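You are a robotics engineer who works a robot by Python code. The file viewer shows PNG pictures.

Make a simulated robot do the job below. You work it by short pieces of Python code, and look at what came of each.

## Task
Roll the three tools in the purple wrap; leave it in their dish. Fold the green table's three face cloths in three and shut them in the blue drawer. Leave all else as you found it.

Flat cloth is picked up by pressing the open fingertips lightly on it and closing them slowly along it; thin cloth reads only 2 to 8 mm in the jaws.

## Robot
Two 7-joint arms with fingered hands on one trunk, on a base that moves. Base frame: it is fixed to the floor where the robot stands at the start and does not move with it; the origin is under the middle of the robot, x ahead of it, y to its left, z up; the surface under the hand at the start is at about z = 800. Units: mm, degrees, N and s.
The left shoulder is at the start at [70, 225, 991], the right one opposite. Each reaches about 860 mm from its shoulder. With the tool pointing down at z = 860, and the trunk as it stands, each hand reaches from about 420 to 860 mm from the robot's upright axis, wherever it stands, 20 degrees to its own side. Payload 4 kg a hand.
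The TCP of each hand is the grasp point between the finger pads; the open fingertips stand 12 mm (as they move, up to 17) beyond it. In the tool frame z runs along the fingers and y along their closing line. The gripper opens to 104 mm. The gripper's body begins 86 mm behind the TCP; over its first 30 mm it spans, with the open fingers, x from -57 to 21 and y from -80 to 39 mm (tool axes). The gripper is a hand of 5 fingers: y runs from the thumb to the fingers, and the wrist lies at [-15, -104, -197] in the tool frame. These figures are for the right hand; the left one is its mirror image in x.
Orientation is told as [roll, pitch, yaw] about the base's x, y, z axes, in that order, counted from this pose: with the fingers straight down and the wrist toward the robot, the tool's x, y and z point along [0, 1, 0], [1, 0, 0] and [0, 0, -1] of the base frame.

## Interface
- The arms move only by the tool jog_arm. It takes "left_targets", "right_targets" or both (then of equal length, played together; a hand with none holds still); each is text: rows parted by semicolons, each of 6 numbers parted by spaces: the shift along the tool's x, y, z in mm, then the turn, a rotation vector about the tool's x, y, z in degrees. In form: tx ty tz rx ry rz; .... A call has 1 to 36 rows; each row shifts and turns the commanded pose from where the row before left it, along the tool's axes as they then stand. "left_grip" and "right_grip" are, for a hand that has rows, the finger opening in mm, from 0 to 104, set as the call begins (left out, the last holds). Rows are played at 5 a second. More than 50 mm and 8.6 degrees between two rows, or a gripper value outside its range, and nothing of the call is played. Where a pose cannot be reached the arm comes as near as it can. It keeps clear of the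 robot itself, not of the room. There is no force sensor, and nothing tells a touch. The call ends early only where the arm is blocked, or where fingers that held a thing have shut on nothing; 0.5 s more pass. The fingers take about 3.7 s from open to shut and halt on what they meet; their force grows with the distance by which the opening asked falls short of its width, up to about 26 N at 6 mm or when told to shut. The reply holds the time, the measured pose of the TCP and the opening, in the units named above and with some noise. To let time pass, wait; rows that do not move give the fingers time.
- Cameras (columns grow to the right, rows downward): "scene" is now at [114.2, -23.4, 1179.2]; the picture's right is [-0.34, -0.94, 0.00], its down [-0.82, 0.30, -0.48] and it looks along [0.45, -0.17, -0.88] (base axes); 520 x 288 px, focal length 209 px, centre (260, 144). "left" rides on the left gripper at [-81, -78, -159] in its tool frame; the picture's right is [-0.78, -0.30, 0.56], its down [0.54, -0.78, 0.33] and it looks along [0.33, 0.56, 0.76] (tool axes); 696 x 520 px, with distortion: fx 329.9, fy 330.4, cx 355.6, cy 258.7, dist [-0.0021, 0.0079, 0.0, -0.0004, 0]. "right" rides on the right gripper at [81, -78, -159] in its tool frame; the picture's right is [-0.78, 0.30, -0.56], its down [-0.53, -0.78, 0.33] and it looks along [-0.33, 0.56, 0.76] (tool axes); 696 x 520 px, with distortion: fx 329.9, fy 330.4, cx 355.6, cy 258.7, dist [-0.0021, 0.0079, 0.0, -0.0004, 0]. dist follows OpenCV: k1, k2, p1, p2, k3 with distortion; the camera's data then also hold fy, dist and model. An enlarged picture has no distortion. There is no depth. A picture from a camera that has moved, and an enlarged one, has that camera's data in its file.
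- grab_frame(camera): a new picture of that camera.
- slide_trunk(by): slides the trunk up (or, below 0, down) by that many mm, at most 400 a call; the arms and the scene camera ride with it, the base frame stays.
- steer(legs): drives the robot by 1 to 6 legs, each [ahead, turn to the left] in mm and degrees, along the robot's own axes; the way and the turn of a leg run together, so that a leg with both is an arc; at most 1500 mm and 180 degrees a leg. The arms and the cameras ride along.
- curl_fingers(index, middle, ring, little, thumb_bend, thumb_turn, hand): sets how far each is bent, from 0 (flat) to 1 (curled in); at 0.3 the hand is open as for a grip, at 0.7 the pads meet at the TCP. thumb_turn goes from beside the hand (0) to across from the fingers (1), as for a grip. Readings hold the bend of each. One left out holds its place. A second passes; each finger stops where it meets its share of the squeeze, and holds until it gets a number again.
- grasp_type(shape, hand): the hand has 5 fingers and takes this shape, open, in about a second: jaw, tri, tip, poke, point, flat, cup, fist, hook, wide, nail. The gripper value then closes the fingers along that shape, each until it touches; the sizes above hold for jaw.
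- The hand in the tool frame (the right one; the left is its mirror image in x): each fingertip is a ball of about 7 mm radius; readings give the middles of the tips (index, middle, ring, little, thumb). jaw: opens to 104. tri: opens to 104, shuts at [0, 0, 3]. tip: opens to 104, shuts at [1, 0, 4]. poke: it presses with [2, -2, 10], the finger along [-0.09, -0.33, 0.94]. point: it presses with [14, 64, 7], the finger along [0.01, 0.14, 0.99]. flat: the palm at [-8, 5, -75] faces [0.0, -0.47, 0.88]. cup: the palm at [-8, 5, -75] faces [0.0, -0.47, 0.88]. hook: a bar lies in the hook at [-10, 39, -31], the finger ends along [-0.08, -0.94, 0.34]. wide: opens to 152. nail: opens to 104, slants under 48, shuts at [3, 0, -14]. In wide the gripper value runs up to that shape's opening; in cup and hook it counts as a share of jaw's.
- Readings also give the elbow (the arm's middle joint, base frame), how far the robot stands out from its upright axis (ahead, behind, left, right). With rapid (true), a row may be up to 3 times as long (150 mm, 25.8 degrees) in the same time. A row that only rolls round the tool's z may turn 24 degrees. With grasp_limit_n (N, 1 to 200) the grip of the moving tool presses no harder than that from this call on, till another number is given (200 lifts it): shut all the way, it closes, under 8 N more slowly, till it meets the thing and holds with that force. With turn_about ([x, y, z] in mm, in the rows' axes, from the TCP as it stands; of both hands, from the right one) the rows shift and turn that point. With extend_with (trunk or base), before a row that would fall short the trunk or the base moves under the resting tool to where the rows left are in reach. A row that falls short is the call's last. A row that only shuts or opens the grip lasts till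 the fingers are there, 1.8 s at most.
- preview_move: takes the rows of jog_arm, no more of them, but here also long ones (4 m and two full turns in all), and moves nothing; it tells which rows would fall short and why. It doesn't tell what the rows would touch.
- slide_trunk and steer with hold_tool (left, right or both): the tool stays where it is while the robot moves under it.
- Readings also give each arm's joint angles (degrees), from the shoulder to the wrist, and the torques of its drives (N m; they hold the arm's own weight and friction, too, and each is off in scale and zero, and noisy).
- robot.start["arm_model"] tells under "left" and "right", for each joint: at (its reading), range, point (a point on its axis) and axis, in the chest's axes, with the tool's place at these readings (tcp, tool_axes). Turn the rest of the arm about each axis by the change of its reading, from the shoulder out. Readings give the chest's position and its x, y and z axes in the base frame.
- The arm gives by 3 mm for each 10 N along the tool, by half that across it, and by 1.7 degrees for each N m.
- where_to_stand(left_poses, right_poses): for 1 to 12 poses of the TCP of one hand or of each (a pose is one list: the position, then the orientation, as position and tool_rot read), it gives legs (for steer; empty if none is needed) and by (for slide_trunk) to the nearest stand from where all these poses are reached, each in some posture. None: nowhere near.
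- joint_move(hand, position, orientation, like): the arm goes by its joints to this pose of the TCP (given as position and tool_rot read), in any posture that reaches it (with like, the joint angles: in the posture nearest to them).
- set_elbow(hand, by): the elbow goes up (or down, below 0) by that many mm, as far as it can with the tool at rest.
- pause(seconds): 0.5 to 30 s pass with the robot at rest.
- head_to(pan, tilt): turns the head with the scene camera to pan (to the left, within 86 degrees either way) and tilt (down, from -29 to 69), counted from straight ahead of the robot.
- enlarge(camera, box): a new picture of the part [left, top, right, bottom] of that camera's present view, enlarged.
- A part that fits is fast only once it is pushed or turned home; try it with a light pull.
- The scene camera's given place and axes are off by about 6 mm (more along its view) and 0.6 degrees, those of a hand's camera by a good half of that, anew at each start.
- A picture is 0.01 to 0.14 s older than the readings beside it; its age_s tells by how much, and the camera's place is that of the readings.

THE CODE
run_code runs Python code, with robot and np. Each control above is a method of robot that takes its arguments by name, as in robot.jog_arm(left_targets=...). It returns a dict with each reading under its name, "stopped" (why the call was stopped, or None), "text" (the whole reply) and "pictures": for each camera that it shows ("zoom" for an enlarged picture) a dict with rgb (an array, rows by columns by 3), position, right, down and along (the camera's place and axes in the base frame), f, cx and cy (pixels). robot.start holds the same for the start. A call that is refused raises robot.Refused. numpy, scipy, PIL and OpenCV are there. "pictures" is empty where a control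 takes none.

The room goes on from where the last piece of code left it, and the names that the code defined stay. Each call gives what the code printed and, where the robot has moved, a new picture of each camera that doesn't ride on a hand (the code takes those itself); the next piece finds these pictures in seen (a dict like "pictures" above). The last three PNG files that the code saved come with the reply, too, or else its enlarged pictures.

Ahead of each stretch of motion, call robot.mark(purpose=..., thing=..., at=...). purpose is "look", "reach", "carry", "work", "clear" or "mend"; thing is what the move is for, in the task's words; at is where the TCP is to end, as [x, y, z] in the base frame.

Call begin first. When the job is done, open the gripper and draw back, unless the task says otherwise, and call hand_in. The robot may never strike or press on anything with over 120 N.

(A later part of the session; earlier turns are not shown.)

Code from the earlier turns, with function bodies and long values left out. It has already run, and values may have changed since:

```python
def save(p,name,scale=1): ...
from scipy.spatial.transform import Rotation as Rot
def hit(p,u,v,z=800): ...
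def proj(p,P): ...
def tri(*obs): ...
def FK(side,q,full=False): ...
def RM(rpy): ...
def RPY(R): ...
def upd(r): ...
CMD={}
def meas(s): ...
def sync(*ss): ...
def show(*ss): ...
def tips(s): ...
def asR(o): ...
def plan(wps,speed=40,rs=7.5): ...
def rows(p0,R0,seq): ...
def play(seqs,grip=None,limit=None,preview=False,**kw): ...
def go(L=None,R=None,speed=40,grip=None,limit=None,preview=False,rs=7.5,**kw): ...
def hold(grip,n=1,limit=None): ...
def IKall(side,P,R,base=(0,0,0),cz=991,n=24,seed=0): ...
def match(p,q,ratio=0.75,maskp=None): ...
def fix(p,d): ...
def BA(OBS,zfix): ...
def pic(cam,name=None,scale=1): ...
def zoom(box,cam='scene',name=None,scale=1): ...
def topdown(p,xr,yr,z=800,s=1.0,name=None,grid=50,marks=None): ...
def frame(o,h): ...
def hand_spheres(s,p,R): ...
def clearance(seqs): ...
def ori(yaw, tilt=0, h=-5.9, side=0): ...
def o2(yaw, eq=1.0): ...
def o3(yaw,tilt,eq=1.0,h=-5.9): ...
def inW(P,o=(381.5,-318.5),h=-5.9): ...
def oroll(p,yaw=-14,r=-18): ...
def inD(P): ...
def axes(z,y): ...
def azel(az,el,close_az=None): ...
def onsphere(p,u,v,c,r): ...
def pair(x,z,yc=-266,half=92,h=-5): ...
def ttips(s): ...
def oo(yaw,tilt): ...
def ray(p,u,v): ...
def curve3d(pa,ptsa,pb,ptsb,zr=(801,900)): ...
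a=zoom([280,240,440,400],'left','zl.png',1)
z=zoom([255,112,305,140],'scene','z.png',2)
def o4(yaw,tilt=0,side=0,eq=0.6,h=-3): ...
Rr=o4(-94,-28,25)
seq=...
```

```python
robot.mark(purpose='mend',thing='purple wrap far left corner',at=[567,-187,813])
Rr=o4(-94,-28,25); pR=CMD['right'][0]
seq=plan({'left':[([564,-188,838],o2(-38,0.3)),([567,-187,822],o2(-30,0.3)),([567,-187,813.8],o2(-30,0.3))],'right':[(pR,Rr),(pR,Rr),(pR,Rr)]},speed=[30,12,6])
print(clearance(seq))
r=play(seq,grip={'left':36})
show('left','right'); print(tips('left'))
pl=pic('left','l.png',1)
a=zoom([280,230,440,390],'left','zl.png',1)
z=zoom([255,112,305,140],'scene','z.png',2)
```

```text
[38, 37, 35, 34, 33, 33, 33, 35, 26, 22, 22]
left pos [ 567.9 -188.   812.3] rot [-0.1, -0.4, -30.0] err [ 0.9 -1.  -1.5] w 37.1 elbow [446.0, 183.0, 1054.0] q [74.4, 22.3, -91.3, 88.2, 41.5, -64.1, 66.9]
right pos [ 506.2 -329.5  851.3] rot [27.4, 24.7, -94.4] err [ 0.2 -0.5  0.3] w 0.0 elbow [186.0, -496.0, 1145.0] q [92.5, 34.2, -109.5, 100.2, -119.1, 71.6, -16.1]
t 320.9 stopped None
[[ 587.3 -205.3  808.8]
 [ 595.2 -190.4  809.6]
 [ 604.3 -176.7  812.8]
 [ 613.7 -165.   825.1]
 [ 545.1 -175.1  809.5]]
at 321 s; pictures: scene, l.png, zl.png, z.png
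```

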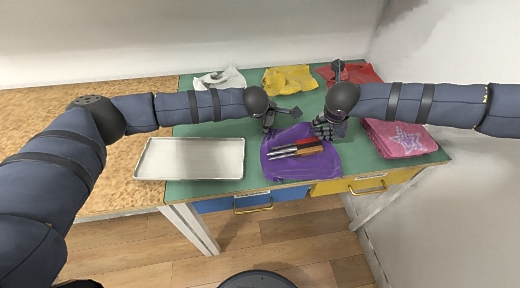

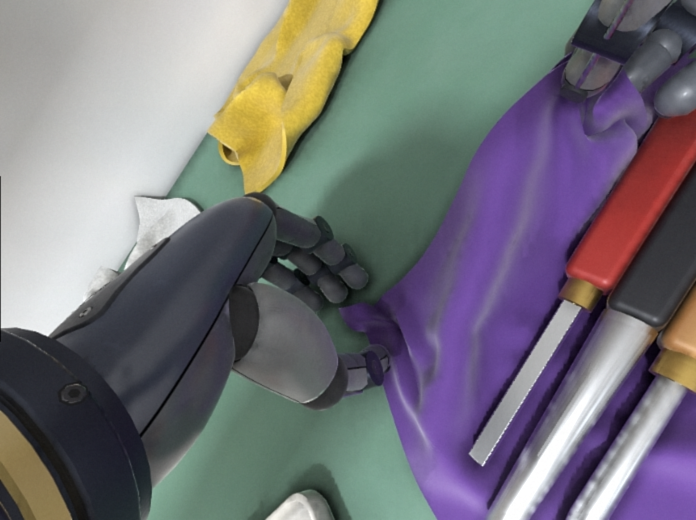

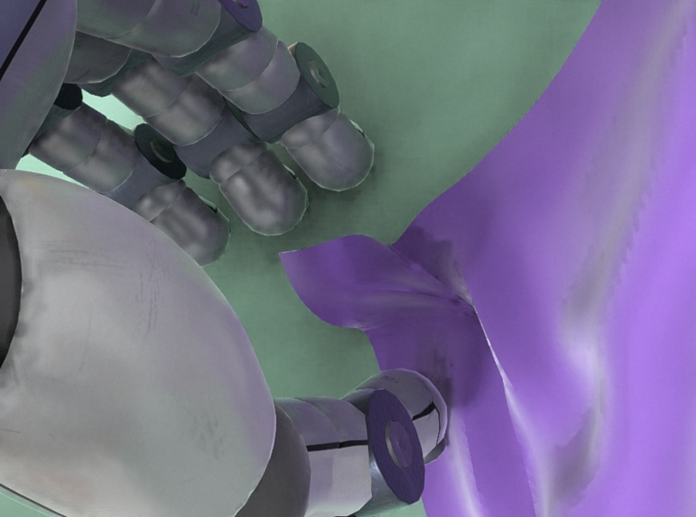

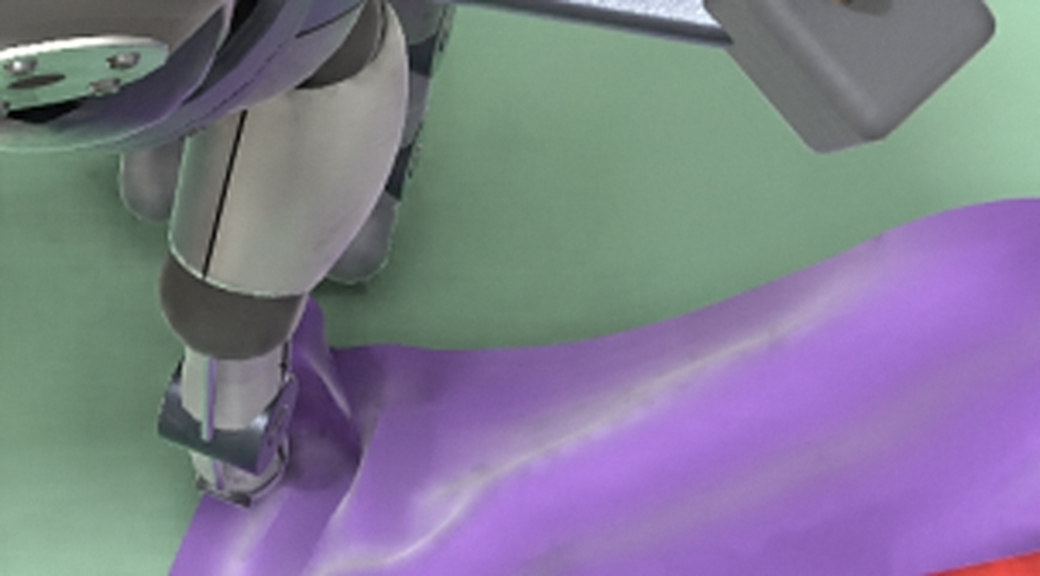

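```python
T_=tri((z,220/2,272/2),(a,279,253)); print(T_)
if T_[0][2]>810:
    r=go(L=[([567,-187,813.0],o2(-30,0.3))],speed=5)
    r=hold({'left':0},n=8,limit=14)
    show('left'); print(ttips('left'))
    a=zoom([280,230,440,390],'left','zl.png',1)
    z=zoom([255,112,305,140],'scene','z.png',2)
```

```text
(array([ 588.2, -182.9,  806.8]), [0.2, 0.2])
at 321 s; pictures: none, as the robot has not moved
```

```python
r=go(L=[([567,-187.5,812.6],o2(-30,0.3))],speed=5)
r=hold({'left':0},n=8,limit=14)
show('left'); print(ttips('left'))
a=zoom([280,230,440,390],'left','zl.png',1)
z=zoom([255,112,305,140],'scene','z.png',2)
```

```text
left pos [ 567.5 -188.6  812.9] rot [-0.2, -0.4, -30.1] err [ 0.5 -1.1  0.3] w 0.0 elbow [446.0, 183.0, 1054.0] q [74.4, 22.3, -91.2, 88.2, 41.5, -64.0, 66.8]
t 324.9 stopped None
[[ -7.3   4.8   5.9]
 [ 11.5  -1.4   3.8]
 [ 28.    0.4  -0.4]
 [ 43.4   1.  -12.1]
 [  0.9  -4.8   4.2]]
at 325 s; pictures: scene, zl.png, z.png
```

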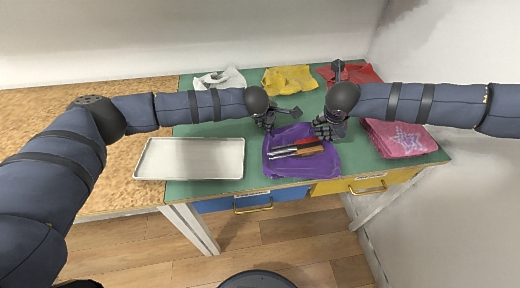

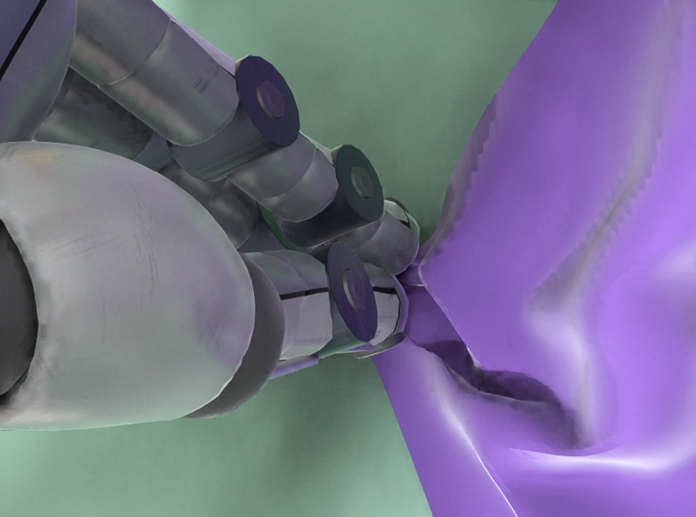

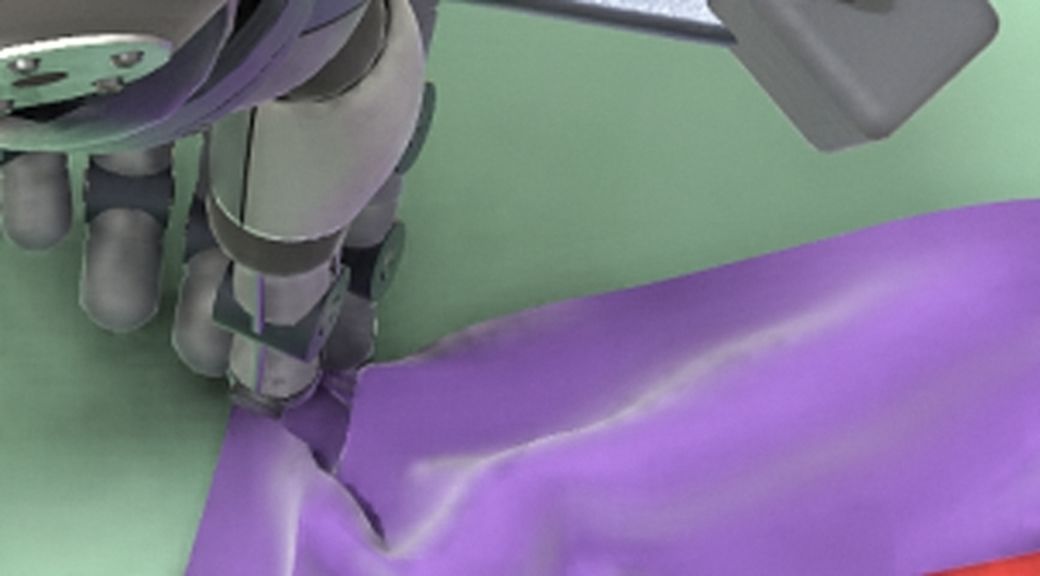

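```python
robot.mark(purpose='work',thing='purple wrap first turn',at=[530,-172,853])
seq=plan({'left':[([562,-185,824],o2(-30,0.3)),([548,-178,841],o4(-29,-5,-3,0.3)),([530,-172,855],o4(-28,-10,-8,0.3))]},speed=[6,10,10])
print(clearance(seq))
r=play(seq)
show('left'); print(ttips('left'))
pl=pic('left','l.png',1)
z=zoom([240,110,360,195],'scene','z.png',2)
```

```text
[22, 22, 25, 29, 32, 35, 40]
left pos [ 530.8 -171.8  853.3] rot [-3.2, -12.5, -27.1] err [ 0.8  0.2 -1.7] w 0.0 elbow [443.0, 225.0, 1052.0] q [73.0, 29.4, -91.2, 107.9, 24.4, -70.8, 83.1]
t 326.7 stopped None
[[ -7.4   4.8   5.9]
 [ 11.5  -1.4   3.8]
 [ 28.    0.4  -0.4]
 [ 43.4   1.  -12.1]
 [  0.6  -4.1   4. ]]
at 327 s; pictures: scene, l.png, z.png
```

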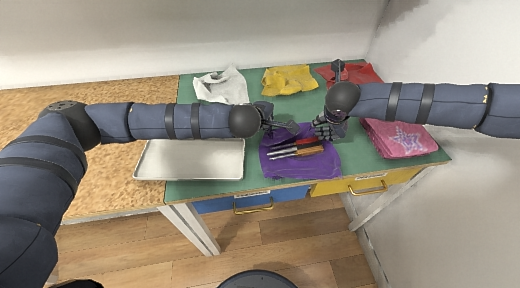

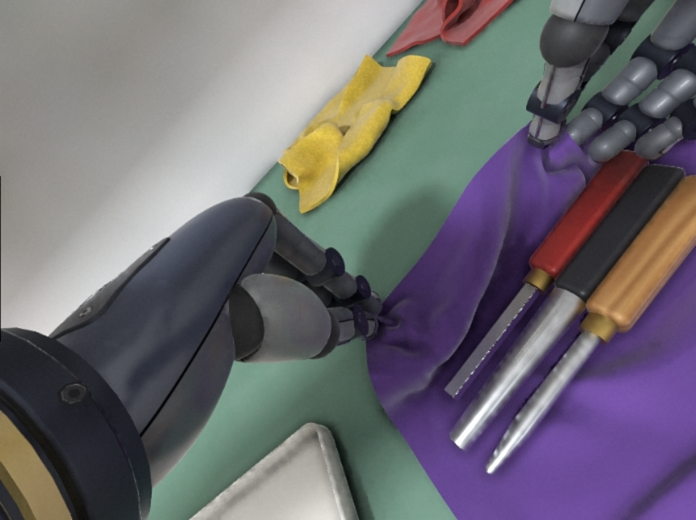

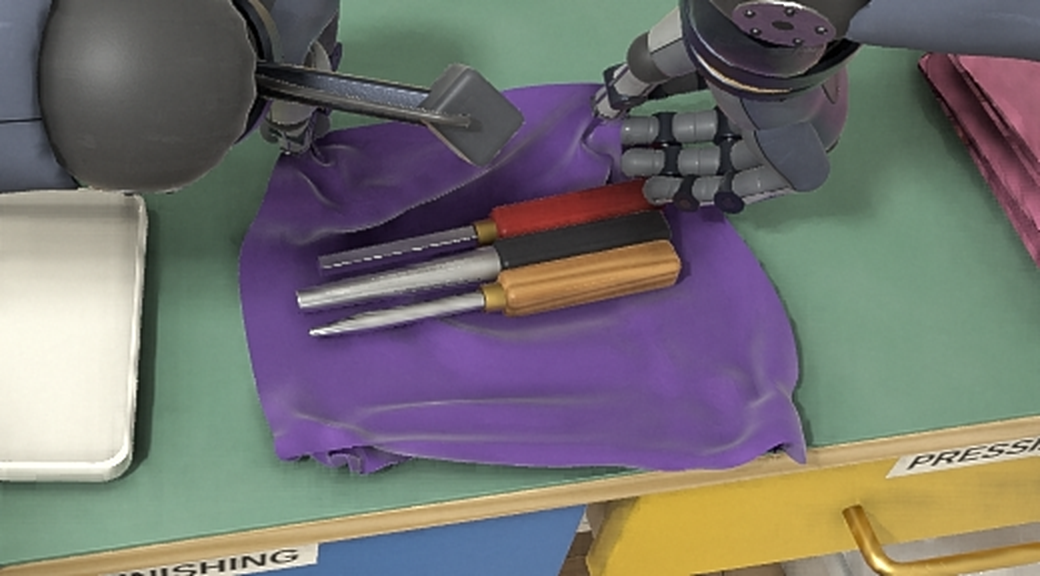

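```python
robot.mark(purpose='work',thing='purple wrap first turn',at=[445,-160,828])
L=[([500,-167,861],o4(-27,-14,-10,0.3)),([468,-162,850],o4(-25,-20,-12,0.3)),([446,-160,831],o4(-25,-24,-12,0.3))]
R=[([496,-330,853],o4(-94,-31,25)),([484,-331,850],o4(-94,-35,25)),([475,-332,845],o4(-94,-38,25))]
seq=plan({'left':L,'right':R},speed=[14,14,10],rs=4)
print(clearance(seq))
r=play(seq)
show('left','right'); print(tips('left')); print(tips('right'))
pl=pic('left','l.png',1); pr=pic('right','r.png',1)
z=zoom([240,110,360,195],'scene','z.png',2)
```

```text
[43, 46, 50, 55, 59, 64, 68, 71]
left pos [ 446.4 -161.3  829.7] rot [-3.2, -26.7, -21.7] err [ 0.4 -1.3 -1.3] w 0.0 elbow [425.0, 205.0, 999.0] q [63.7, 24.8, -101.1, 121.0, -5.4, -92.2, 100.5]
right pos [ 474.6 -331.6  844.9] rot [37.4, 25.0, -94.1] err [-0.4  0.4 -0.1] w 0.0 elbow [160.0, -515.0, 1131.0] q [89.8, 39.7, -111.4, 112.2, -134.4, 72.8, 0.2]
t 328.9 stopped None
[[ 449.8 -171.   827. ]
 [ 450.1 -151.1  824.7]
 [ 457.6 -135.6  828.8]
 [ 459.5 -119.1  838.8]
 [ 445.6 -160.5  826. ]]
[[ 481.7 -331.3  849.2]
 [ 468.6 -326.2  837.3]
 [ 454.  -323.   829. ]
 [ 434.1 -322.1  830.1]
 [ 476.3 -319.7  849. ]]
at 329 s; pictures: scene, l.png, r.png, z.png
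```

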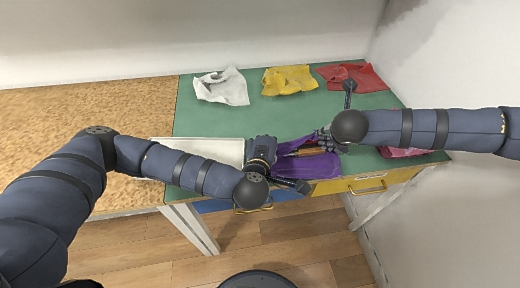

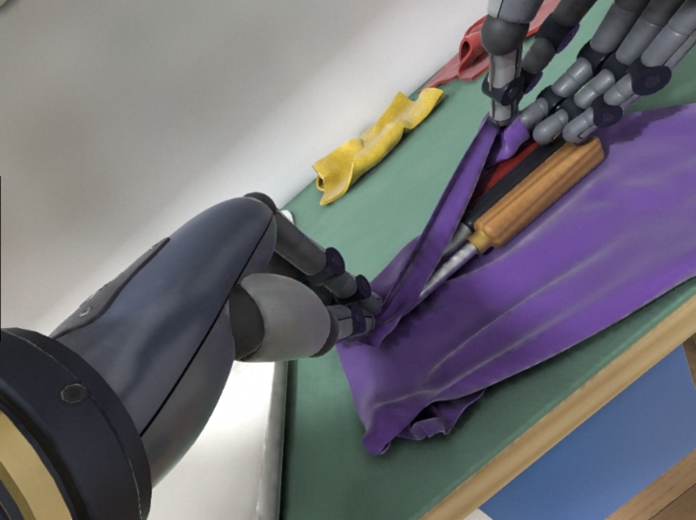

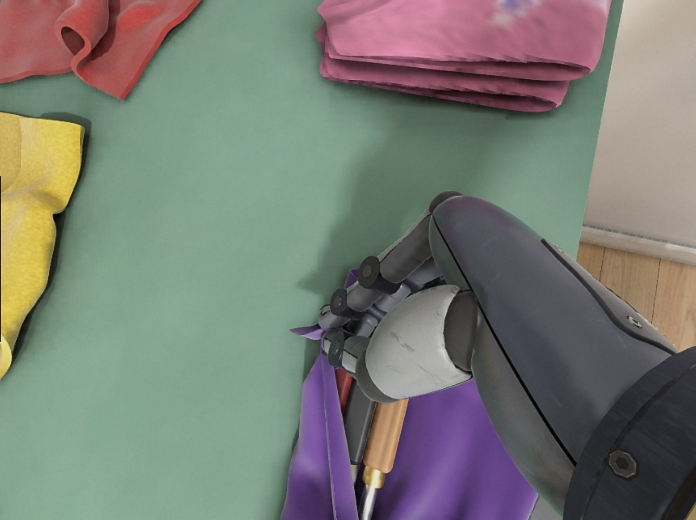

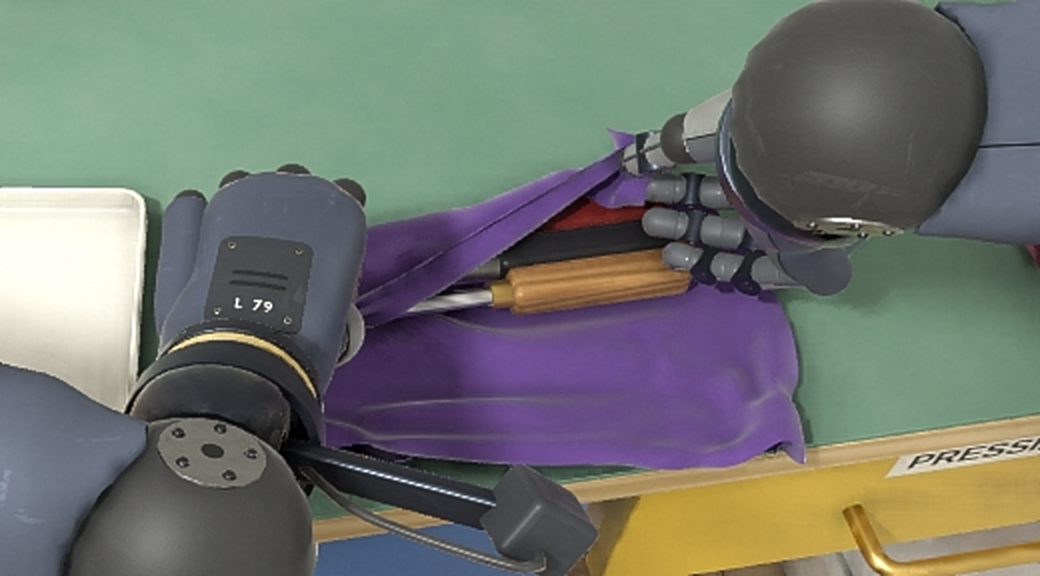

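```python
topdown(z,(320,560),(-420,-100),z=806,s=3.0,name='t3.png',grid=20)
topdown(pl,(320,560),(-420,-100),z=804,s=3.0,name='t1.png',grid=20)
a=zoom([320,80,640,400],'left','zl.png',2)
```

```text
at 333 s; pictures: t3.png, t1.png, zl.png
```

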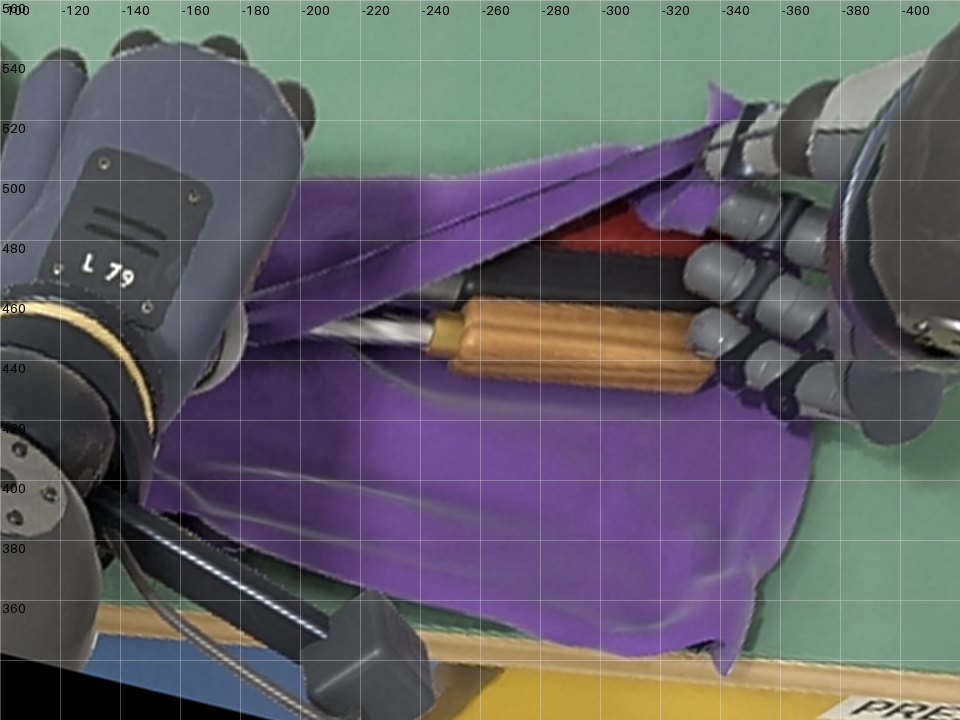

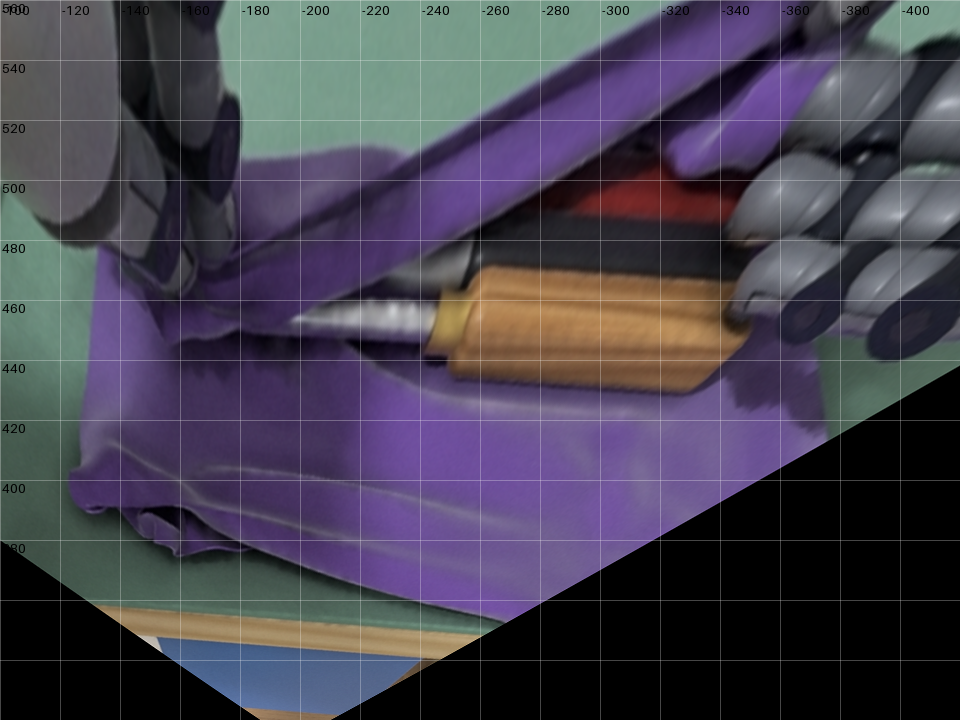

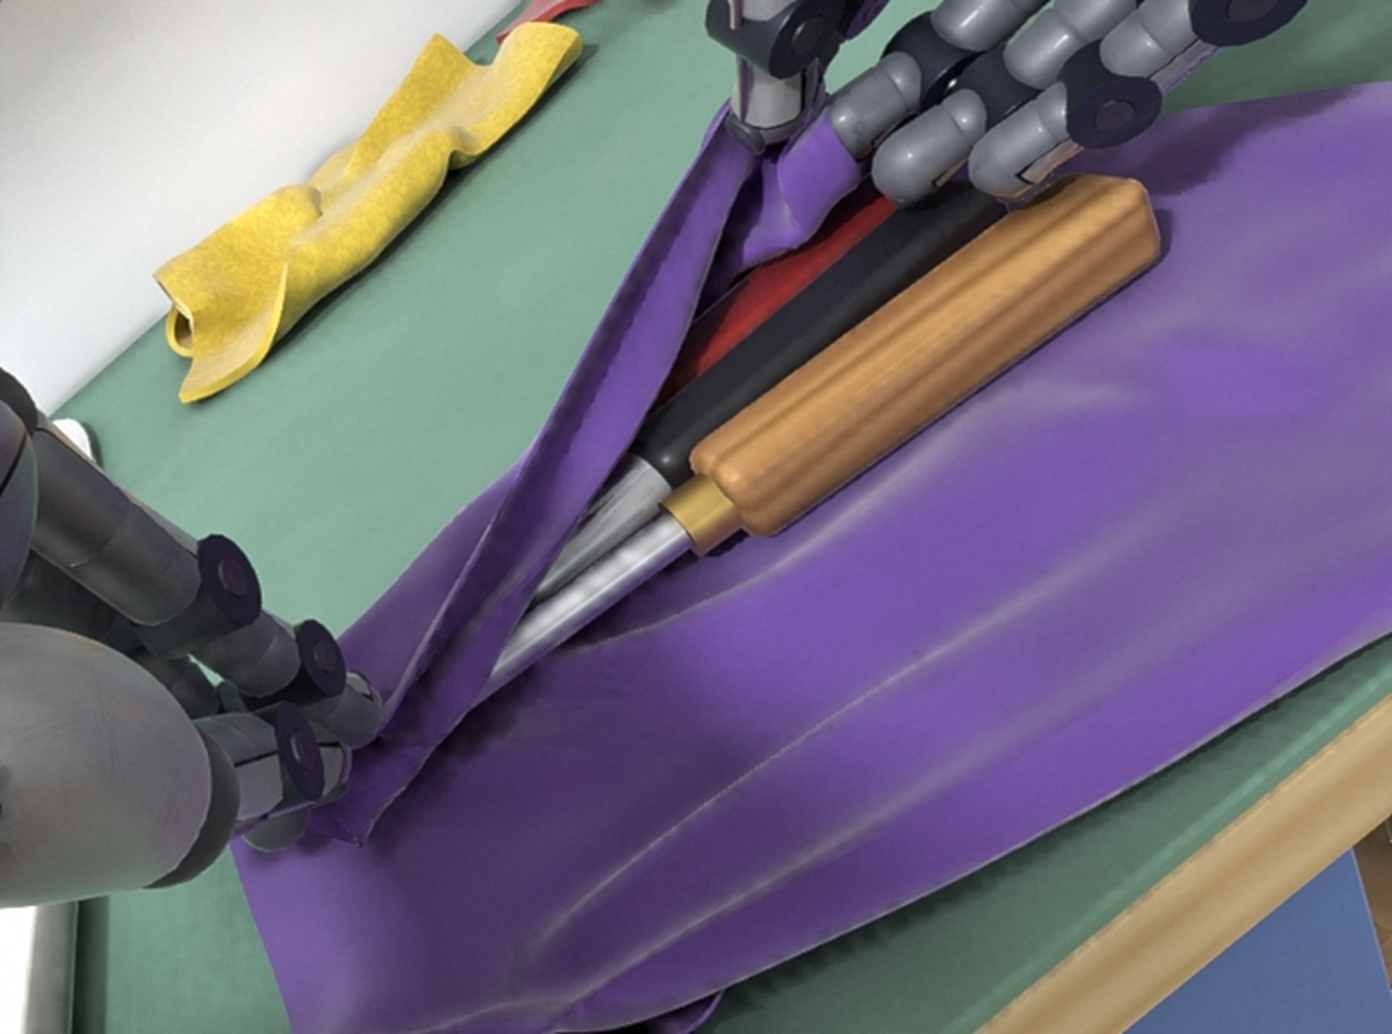

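```python
robot.mark(purpose='work',thing='purple wrap first turn',at=[468,-365,850])
seq=plan({'left':[([444,-161,829],o4(-25,-24,-12,0.3)),([441,-162,828],o4(-25,-24,-12,0.3)),([440,-162,828],o4(-25,-24,-12,0.3))],
          'right':[([473,-334,845],o4(-94,-38,25)),([468,-346,846],o4(-94,-38,25)),([466,-368,858],o4(-94,-34,22))]},speed=[1.2,6,12],rs=4)
print(clearance(seq))
r=play(seq,grip={'right':22})
show('left','right')
pl=pic('left','l.png',1); a=zoom([320,80,640,400],'left','zl.png',2)
z=zoom([240,110,360,195],'scene','z.png',2)
```

```text
[72, 73, 74, 77, 83, 94, 108]
left pos [ 440.5 -162.3  826.5] rot [-3.1, -26.6, -21.7] err [ 0.5 -0.3 -1.5] w 0.0 elbow [424.0, 202.0, 995.0] q [63.1, 24.2, -101.3, 121.1, -5.9, -93.1, 100.6]
right pos [ 466.  -368.4  858.5] rot [33.5, 22.1, -94.4] err [ 0.  -0.4  0.5] w 22.7 elbow [141.0, -527.0, 1149.0] q [94.3, 43.6, -113.1, 111.7, -129.0, 72.3, -8.5]
t 334.7 stopped None
at 335 s; pictures: scene, l.png, zl.png, z.png
```

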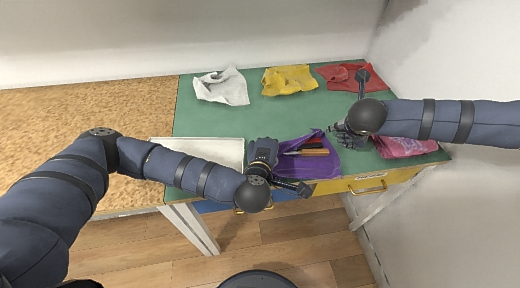

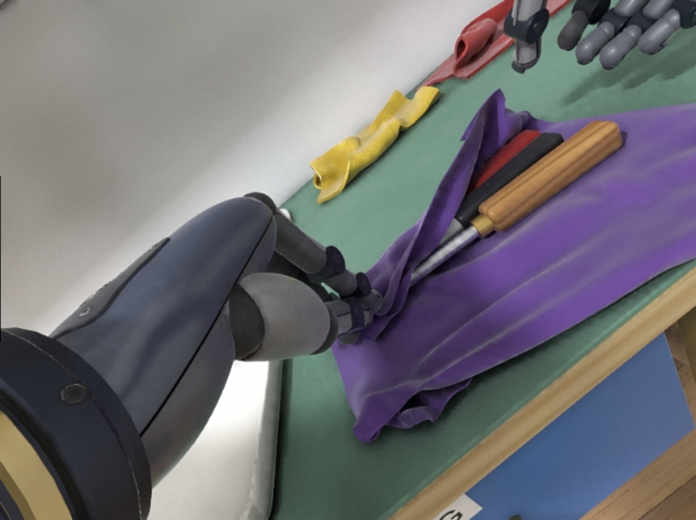

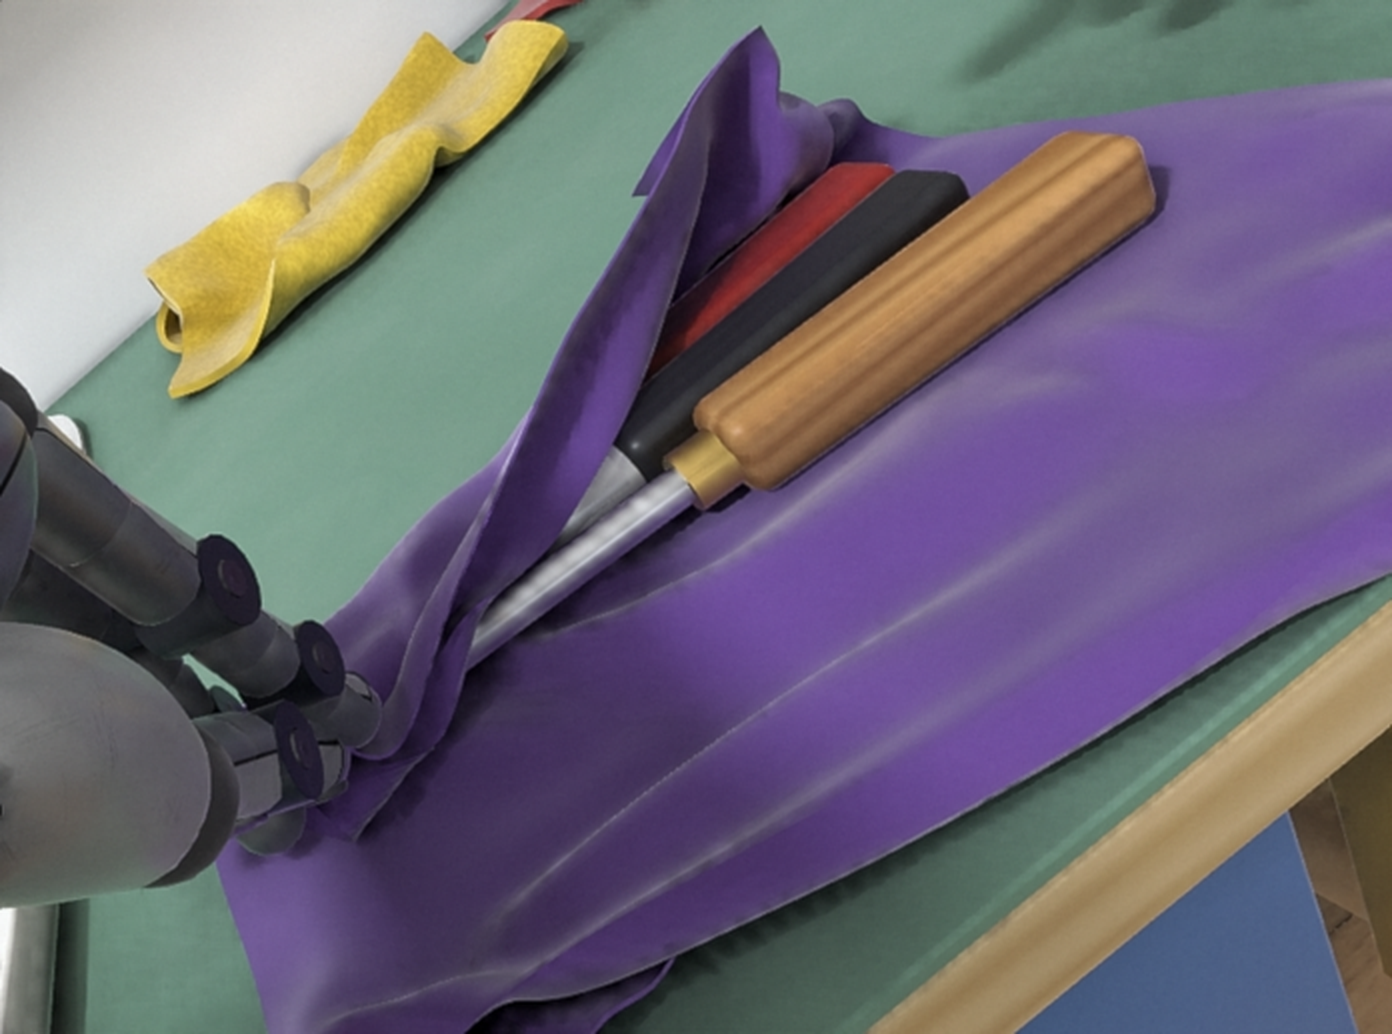

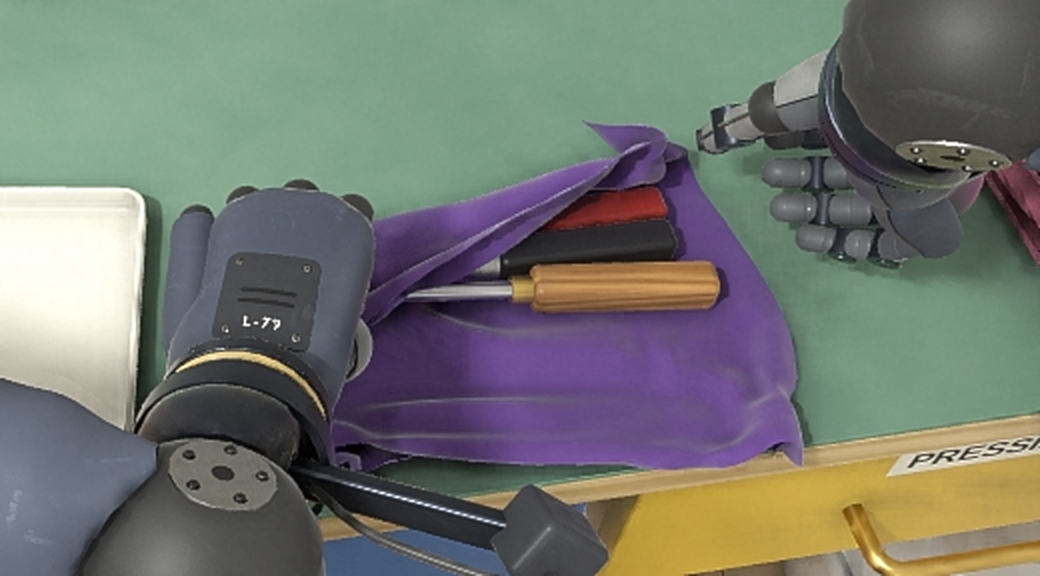

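```python
print('tip',tri((z,585/2,122/2),(a,634/2,195/2)))
print('peak',tri((z,655/2,138/2),(a,760/2,27/2)))
pr=pic('right','r.png',2)
z2=zoom([295,120,335,150],'scene','z.png',2)
topdown(z,(320,560),(-420,-100),z=812,s=3.0,name='t3.png',grid=20)
```

```text
tip (array([ 520.7, -314.5,  828.6]), [0.4, 0.4])
peak (array([ 480. , -329.2,  855.9]), [2.4, 2.4])
at 335 s; pictures: r.png, z.png, t3.png
```

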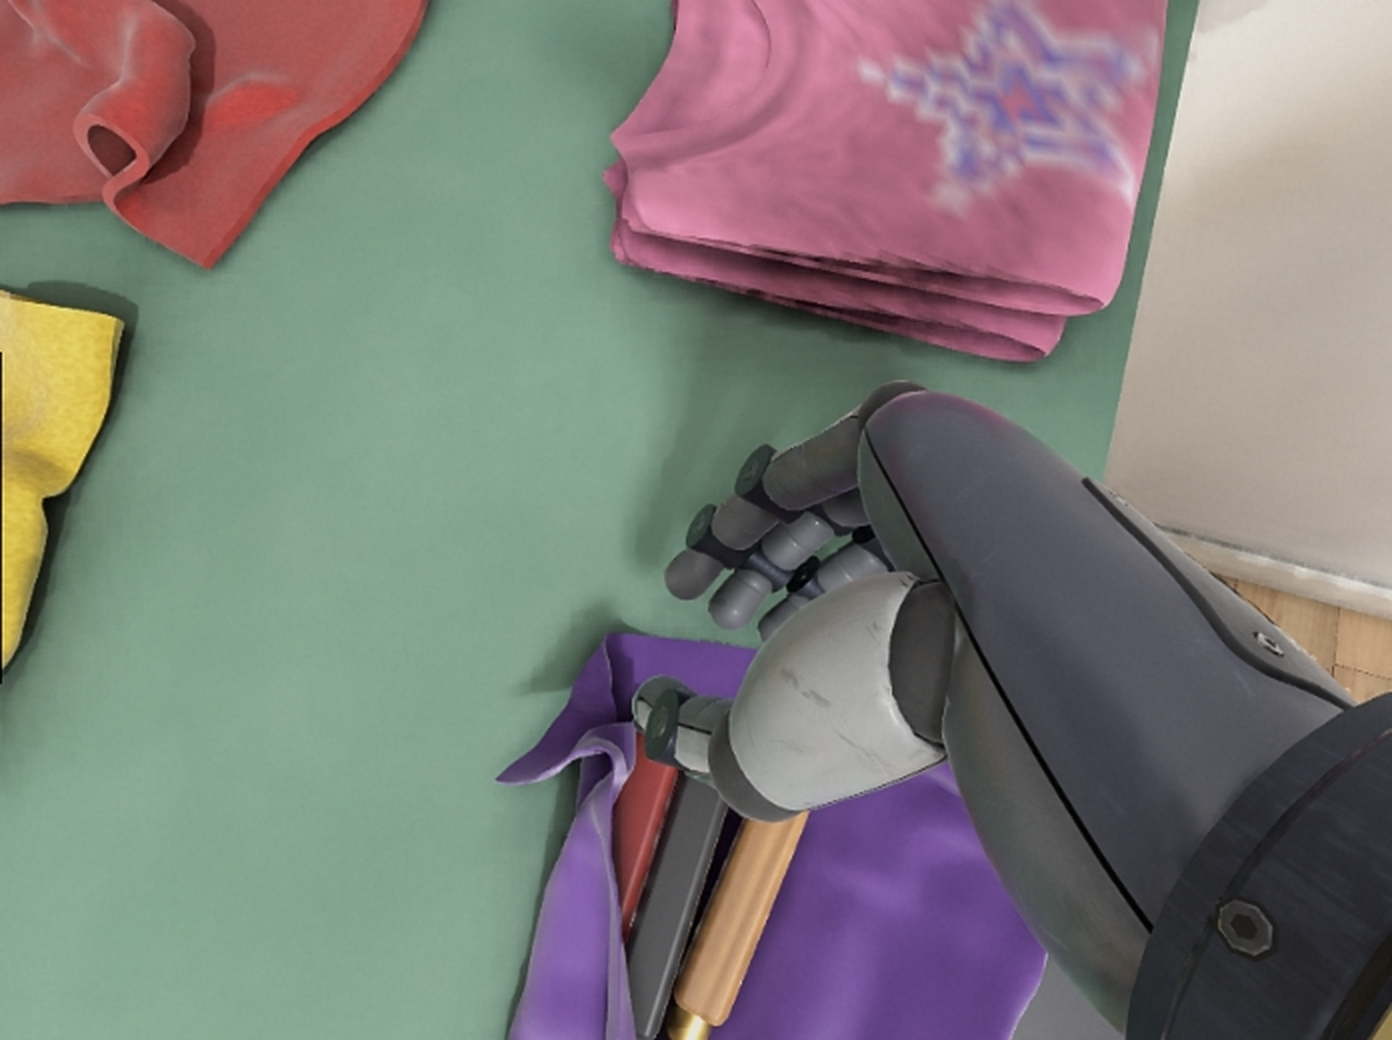

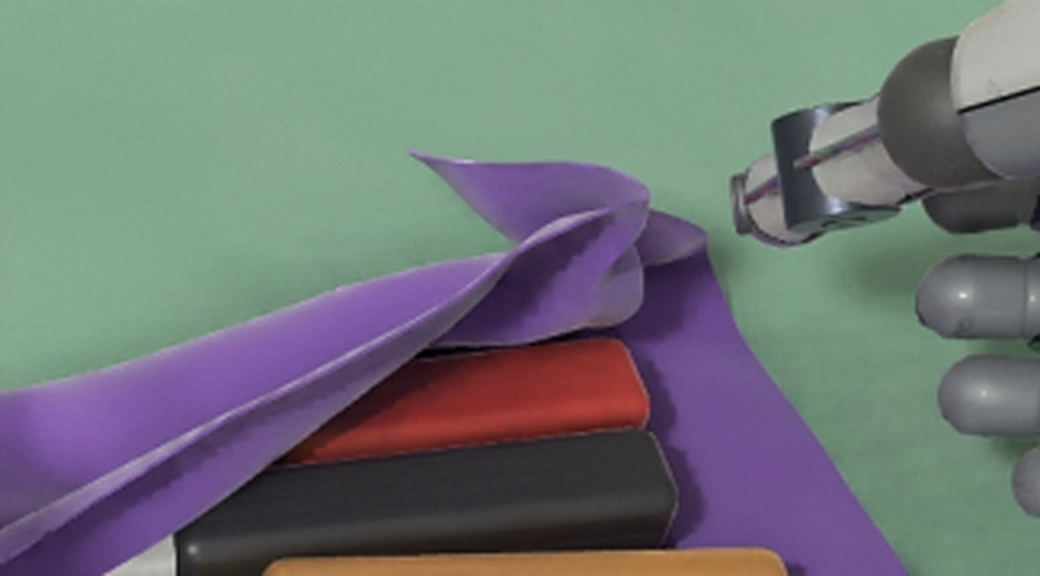

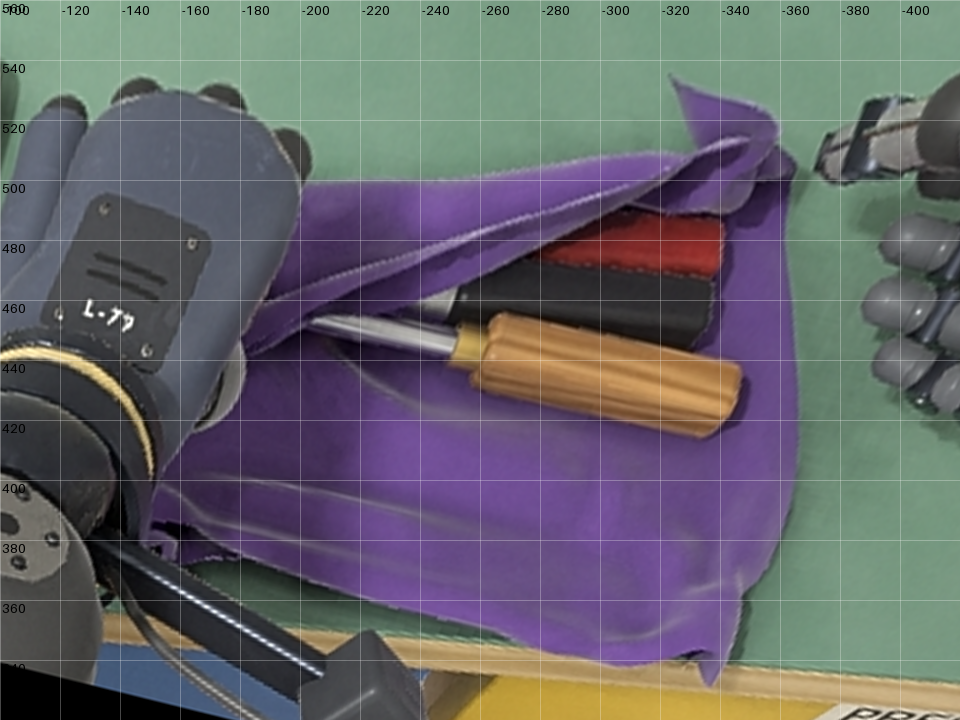

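```python
print(tri((z2,410/2,152/2),(pr,497/2,780/2)))
print('top edge'); _=curve3d(z2,np.array([(450,160),(500,163),(570,163),(620,177),(648,195)])/2,pr,np.array([(497,781),(520,784),(545,778),(568,762),(580,735),(600,724),(630,724)])/2)
print('low edge'); _=curve3d(z2,np.array([(440,178),(475,210),(515,243),(706,235)])/2,pr,np.array([(497,778),(530,752),(560,715),(578,675),(608,635)])/2)
for yw in (-55,):
    seq=plan({'right':[([490,-352,880],o4(-80,-15,12)),([512,-323,866],o2(yw,0.6)),([512,-323,834],o2(yw,0.6)),([505,-345,848],o2(-80,0.6)),([475,-358,848],o2(-105,0.6)),([442,-356,833],o2(-125,0.6))]},speed=20)
    print(clearance(seq)); play(seq,preview=True)
```

```text
(array([ 519.4, -313.8,  829.5]), [0.9, 0.9])
top edge
(np.float64(225.0), np.float64(80.0)) [ 511.8 -315.9  836. ] 0.1
(np.float64(250.0), np.float64(81.5)) [ 503.1 -319.6  843.5] 0.2
(np.float64(285.0), np.float64(81.5)) [ 494.4 -326.5  851. ] 0.1
(np.float64(310.0), np.float64(88.5)) [ 492.3 -335.3  847.5] 0.3
(np.float64(324.0), np.float64(97.5)) [ 488.3 -338.7  846.5] 0.2
low edge
(np.float64(220.0), np.float64(89.0)) [ 516.4 -318.2  826. ] 0.3
(np.float64(237.5), np.float64(105.0)) [ 512.9 -324.4  820. ] 0.2
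(np.float64(257.5), np.float64(121.5)) [ 510.7 -332.8  811.5] 0.3
(np.float64(353.0), np.float64(117.5)) [ 499.6 -361.9  818. ] 0.2
[117, 125, 131, 125, 117, 108, 99, 92, 81, 75, 78, 85, 91, 93, 96, 97, 97, 95, 92]
19 rows: every row is in reach
right fingertips at the last pose, as now bent (base frame): [[436.0, -375.0, 830.0], [422.0, -364.0, 830.0], [408.0, -355.0, 834.0], [395.0, -349.0, 847.0], [453.0, -341.0, 830.0]]
at 335 s; pictures: scene
```

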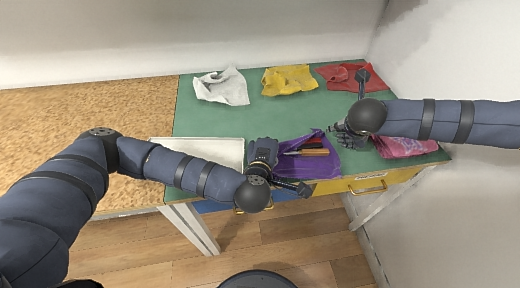

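```python
robot.mark(purpose='mend',thing='purple wrap far right corner',at=[510,-323,835])
seq=plan({'right':[([488,-352,882],o4(-78,-15,12)),([510,-323,868],o2(-52,0.6)),([510,-323,835],o2(-52,0.6))]},speed=[25,25,12])
r=play(seq)
show('right'); print(tips('right'))
b=zoom([270,250,430,410],'right','zr.png',1)
a=zoom([400,20,600,220],'left','zl.png',1)
z2=zoom([295,120,335,150],'scene','z.png',1)
```

```text
right pos [ 510.4 -323.   835.1] rot [-0.2, -0.7, -52.4] err [0.4 0.  0.1] w 22.7 elbow [237.0, -439.0, 1177.0] q [99.0, 20.5, -121.5, 93.0, -120.7, 74.1, -64.0]
t 337.4 stopped None
[[ 526.5 -334.1  831.2]
 [ 512.5 -344.   831.2]
 [ 499.6 -354.2  836.8]
 [ 489.6 -365.4  848.3]
 [ 498.7 -308.3  832.7]]
at 338 s; pictures: scene, zr.png, zl.png, z.png
```

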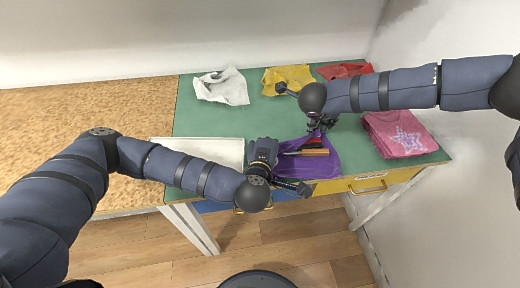

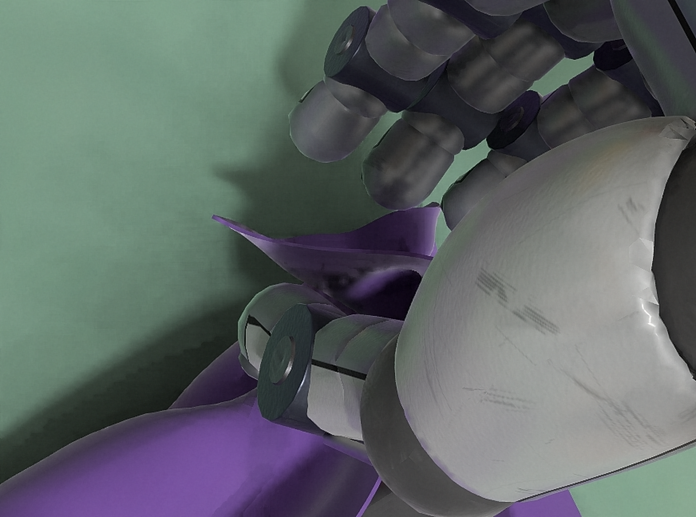

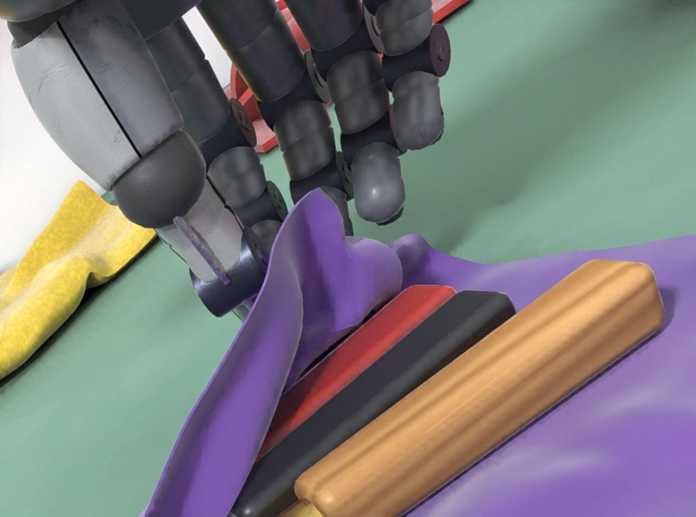

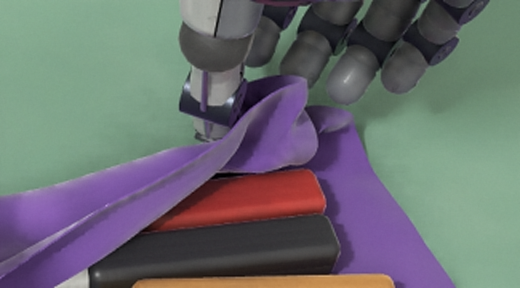

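```python
r=hold({'right':0},n=7,limit=14)
print(ttips('right'))
robot.mark(purpose='work',thing='purple wrap first turn',at=[482,-362,850])
seq=plan({'right':[([513,-345,843],o2(-80,0.6)),([500,-360,850],o2(-102,0.6)),([482,-363,852],o2(-118,0.6))]},speed=12,rs=7)
r=play(seq)
show('right'); print(ttips('right'))
b=zoom([200,230,480,510],'right','zr.png',1)
a=zoom([320,20,640,400],'left','zl.png',1)
z=zoom([240,110,360,195],'scene','z.png',2)
```

```text
[[  4.3   4.7   4.4]
 [-11.1  -0.4   5.3]
 [-27.3  -0.6  -0.5]
 [-41.9   2.3 -12.4]
 [ -0.6  -5.3   3.1]]
right pos [ 482.1 -363.2  852.2] rot [-0.2, -0.7, -118.2] err [ 0.1 -0.2  0.2] w 0.0 elbow [263.0, -404.0, 1149.0] q [93.4, 13.4, -113.6, 68.5, -95.6, 103.7, -28.2]
t 342.5 stopped None
[[  2.8   6.4   5. ]
 [-10.5   0.1   3.4]
 [-27.3  -0.6  -0.5]
 [-41.9   2.3 -12.4]
 [ -0.2  -3.1   3. ]]
at 343 s; pictures: scene, zr.png, zl.png, z.png
```

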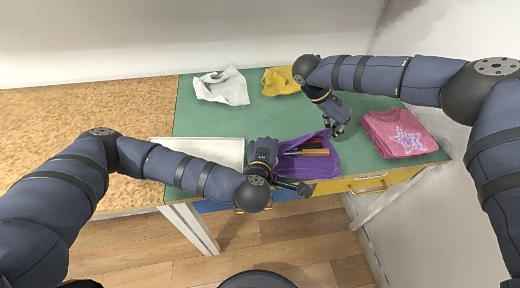

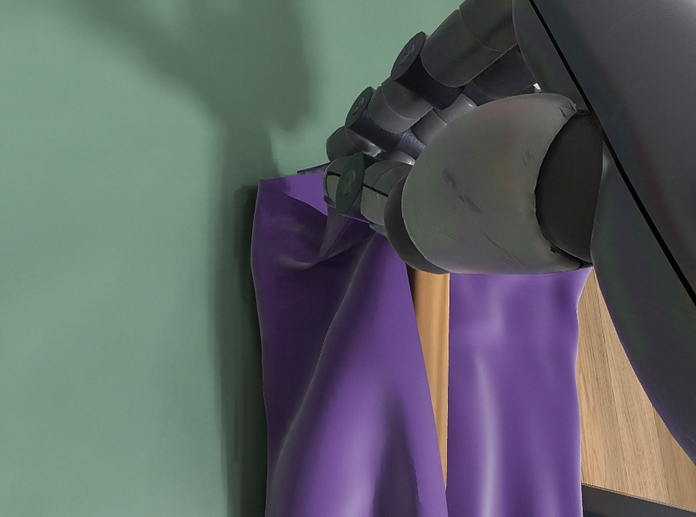

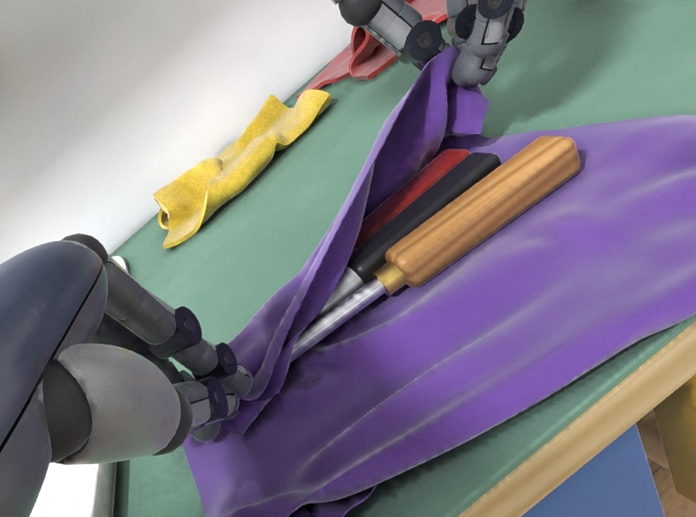

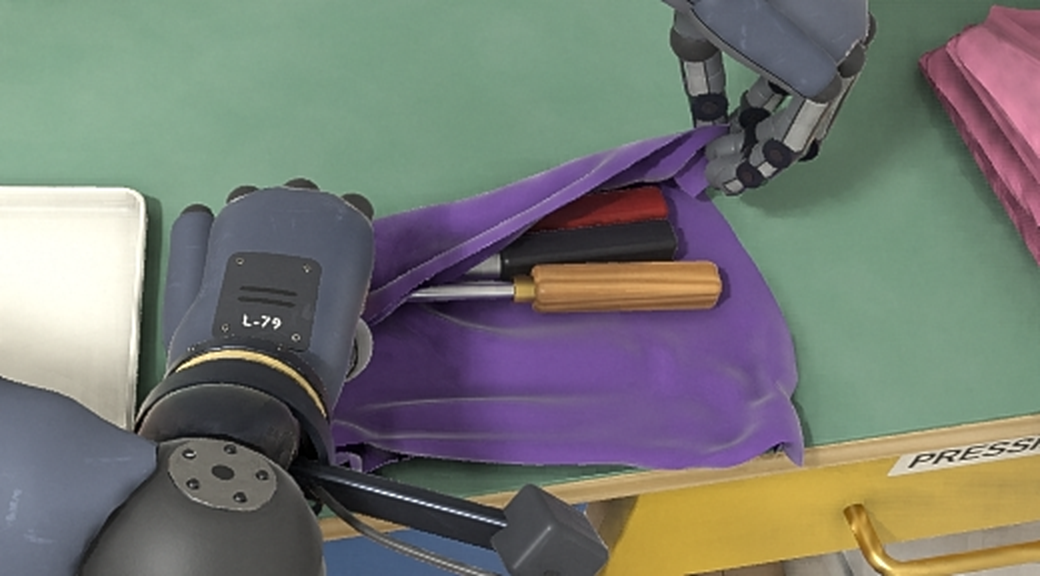

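```python
robot.mark(purpose='work',thing='purple wrap first turn',at=[438,-372,826])
seq=plan({'right':[([460,-369,845],o4(-127,-10,8)),([438,-372,827],o4(-133,-20,16))]},speed=10,rs=6)
print(clearance(seq))
r=play(seq)
show('right'); print(tips('right'))
b=zoom([200,230,480,510],'right','zr.png',1)
a=zoom([320,20,640,400],'left','zl.png',1)
z=zoom([240,110,360,195],'scene','z.png',2)
```

```text
[119, 125, 130, 135, 140, 145]
right pos [ 437.9 -371.7  827.8] rot [4.7, 24.4, -135.0] err [-0.1  0.3  0.8] w 0.0 elbow [178.0, -502.0, 1139.0] q [91.3, 36.1, -107.7, 93.0, -95.3, 85.1, -4.4]
t 344.6 stopped None
[[ 437.4 -376.7  820.8]
 [ 431.9 -363.3  823.9]
 [ 419.5 -351.5  826.5]
 [ 403.6 -345.5  835. ]
 [ 440.8 -368.9  826.3]]
at 345 s; pictures: scene, zr.png, zl.png, z.png
```

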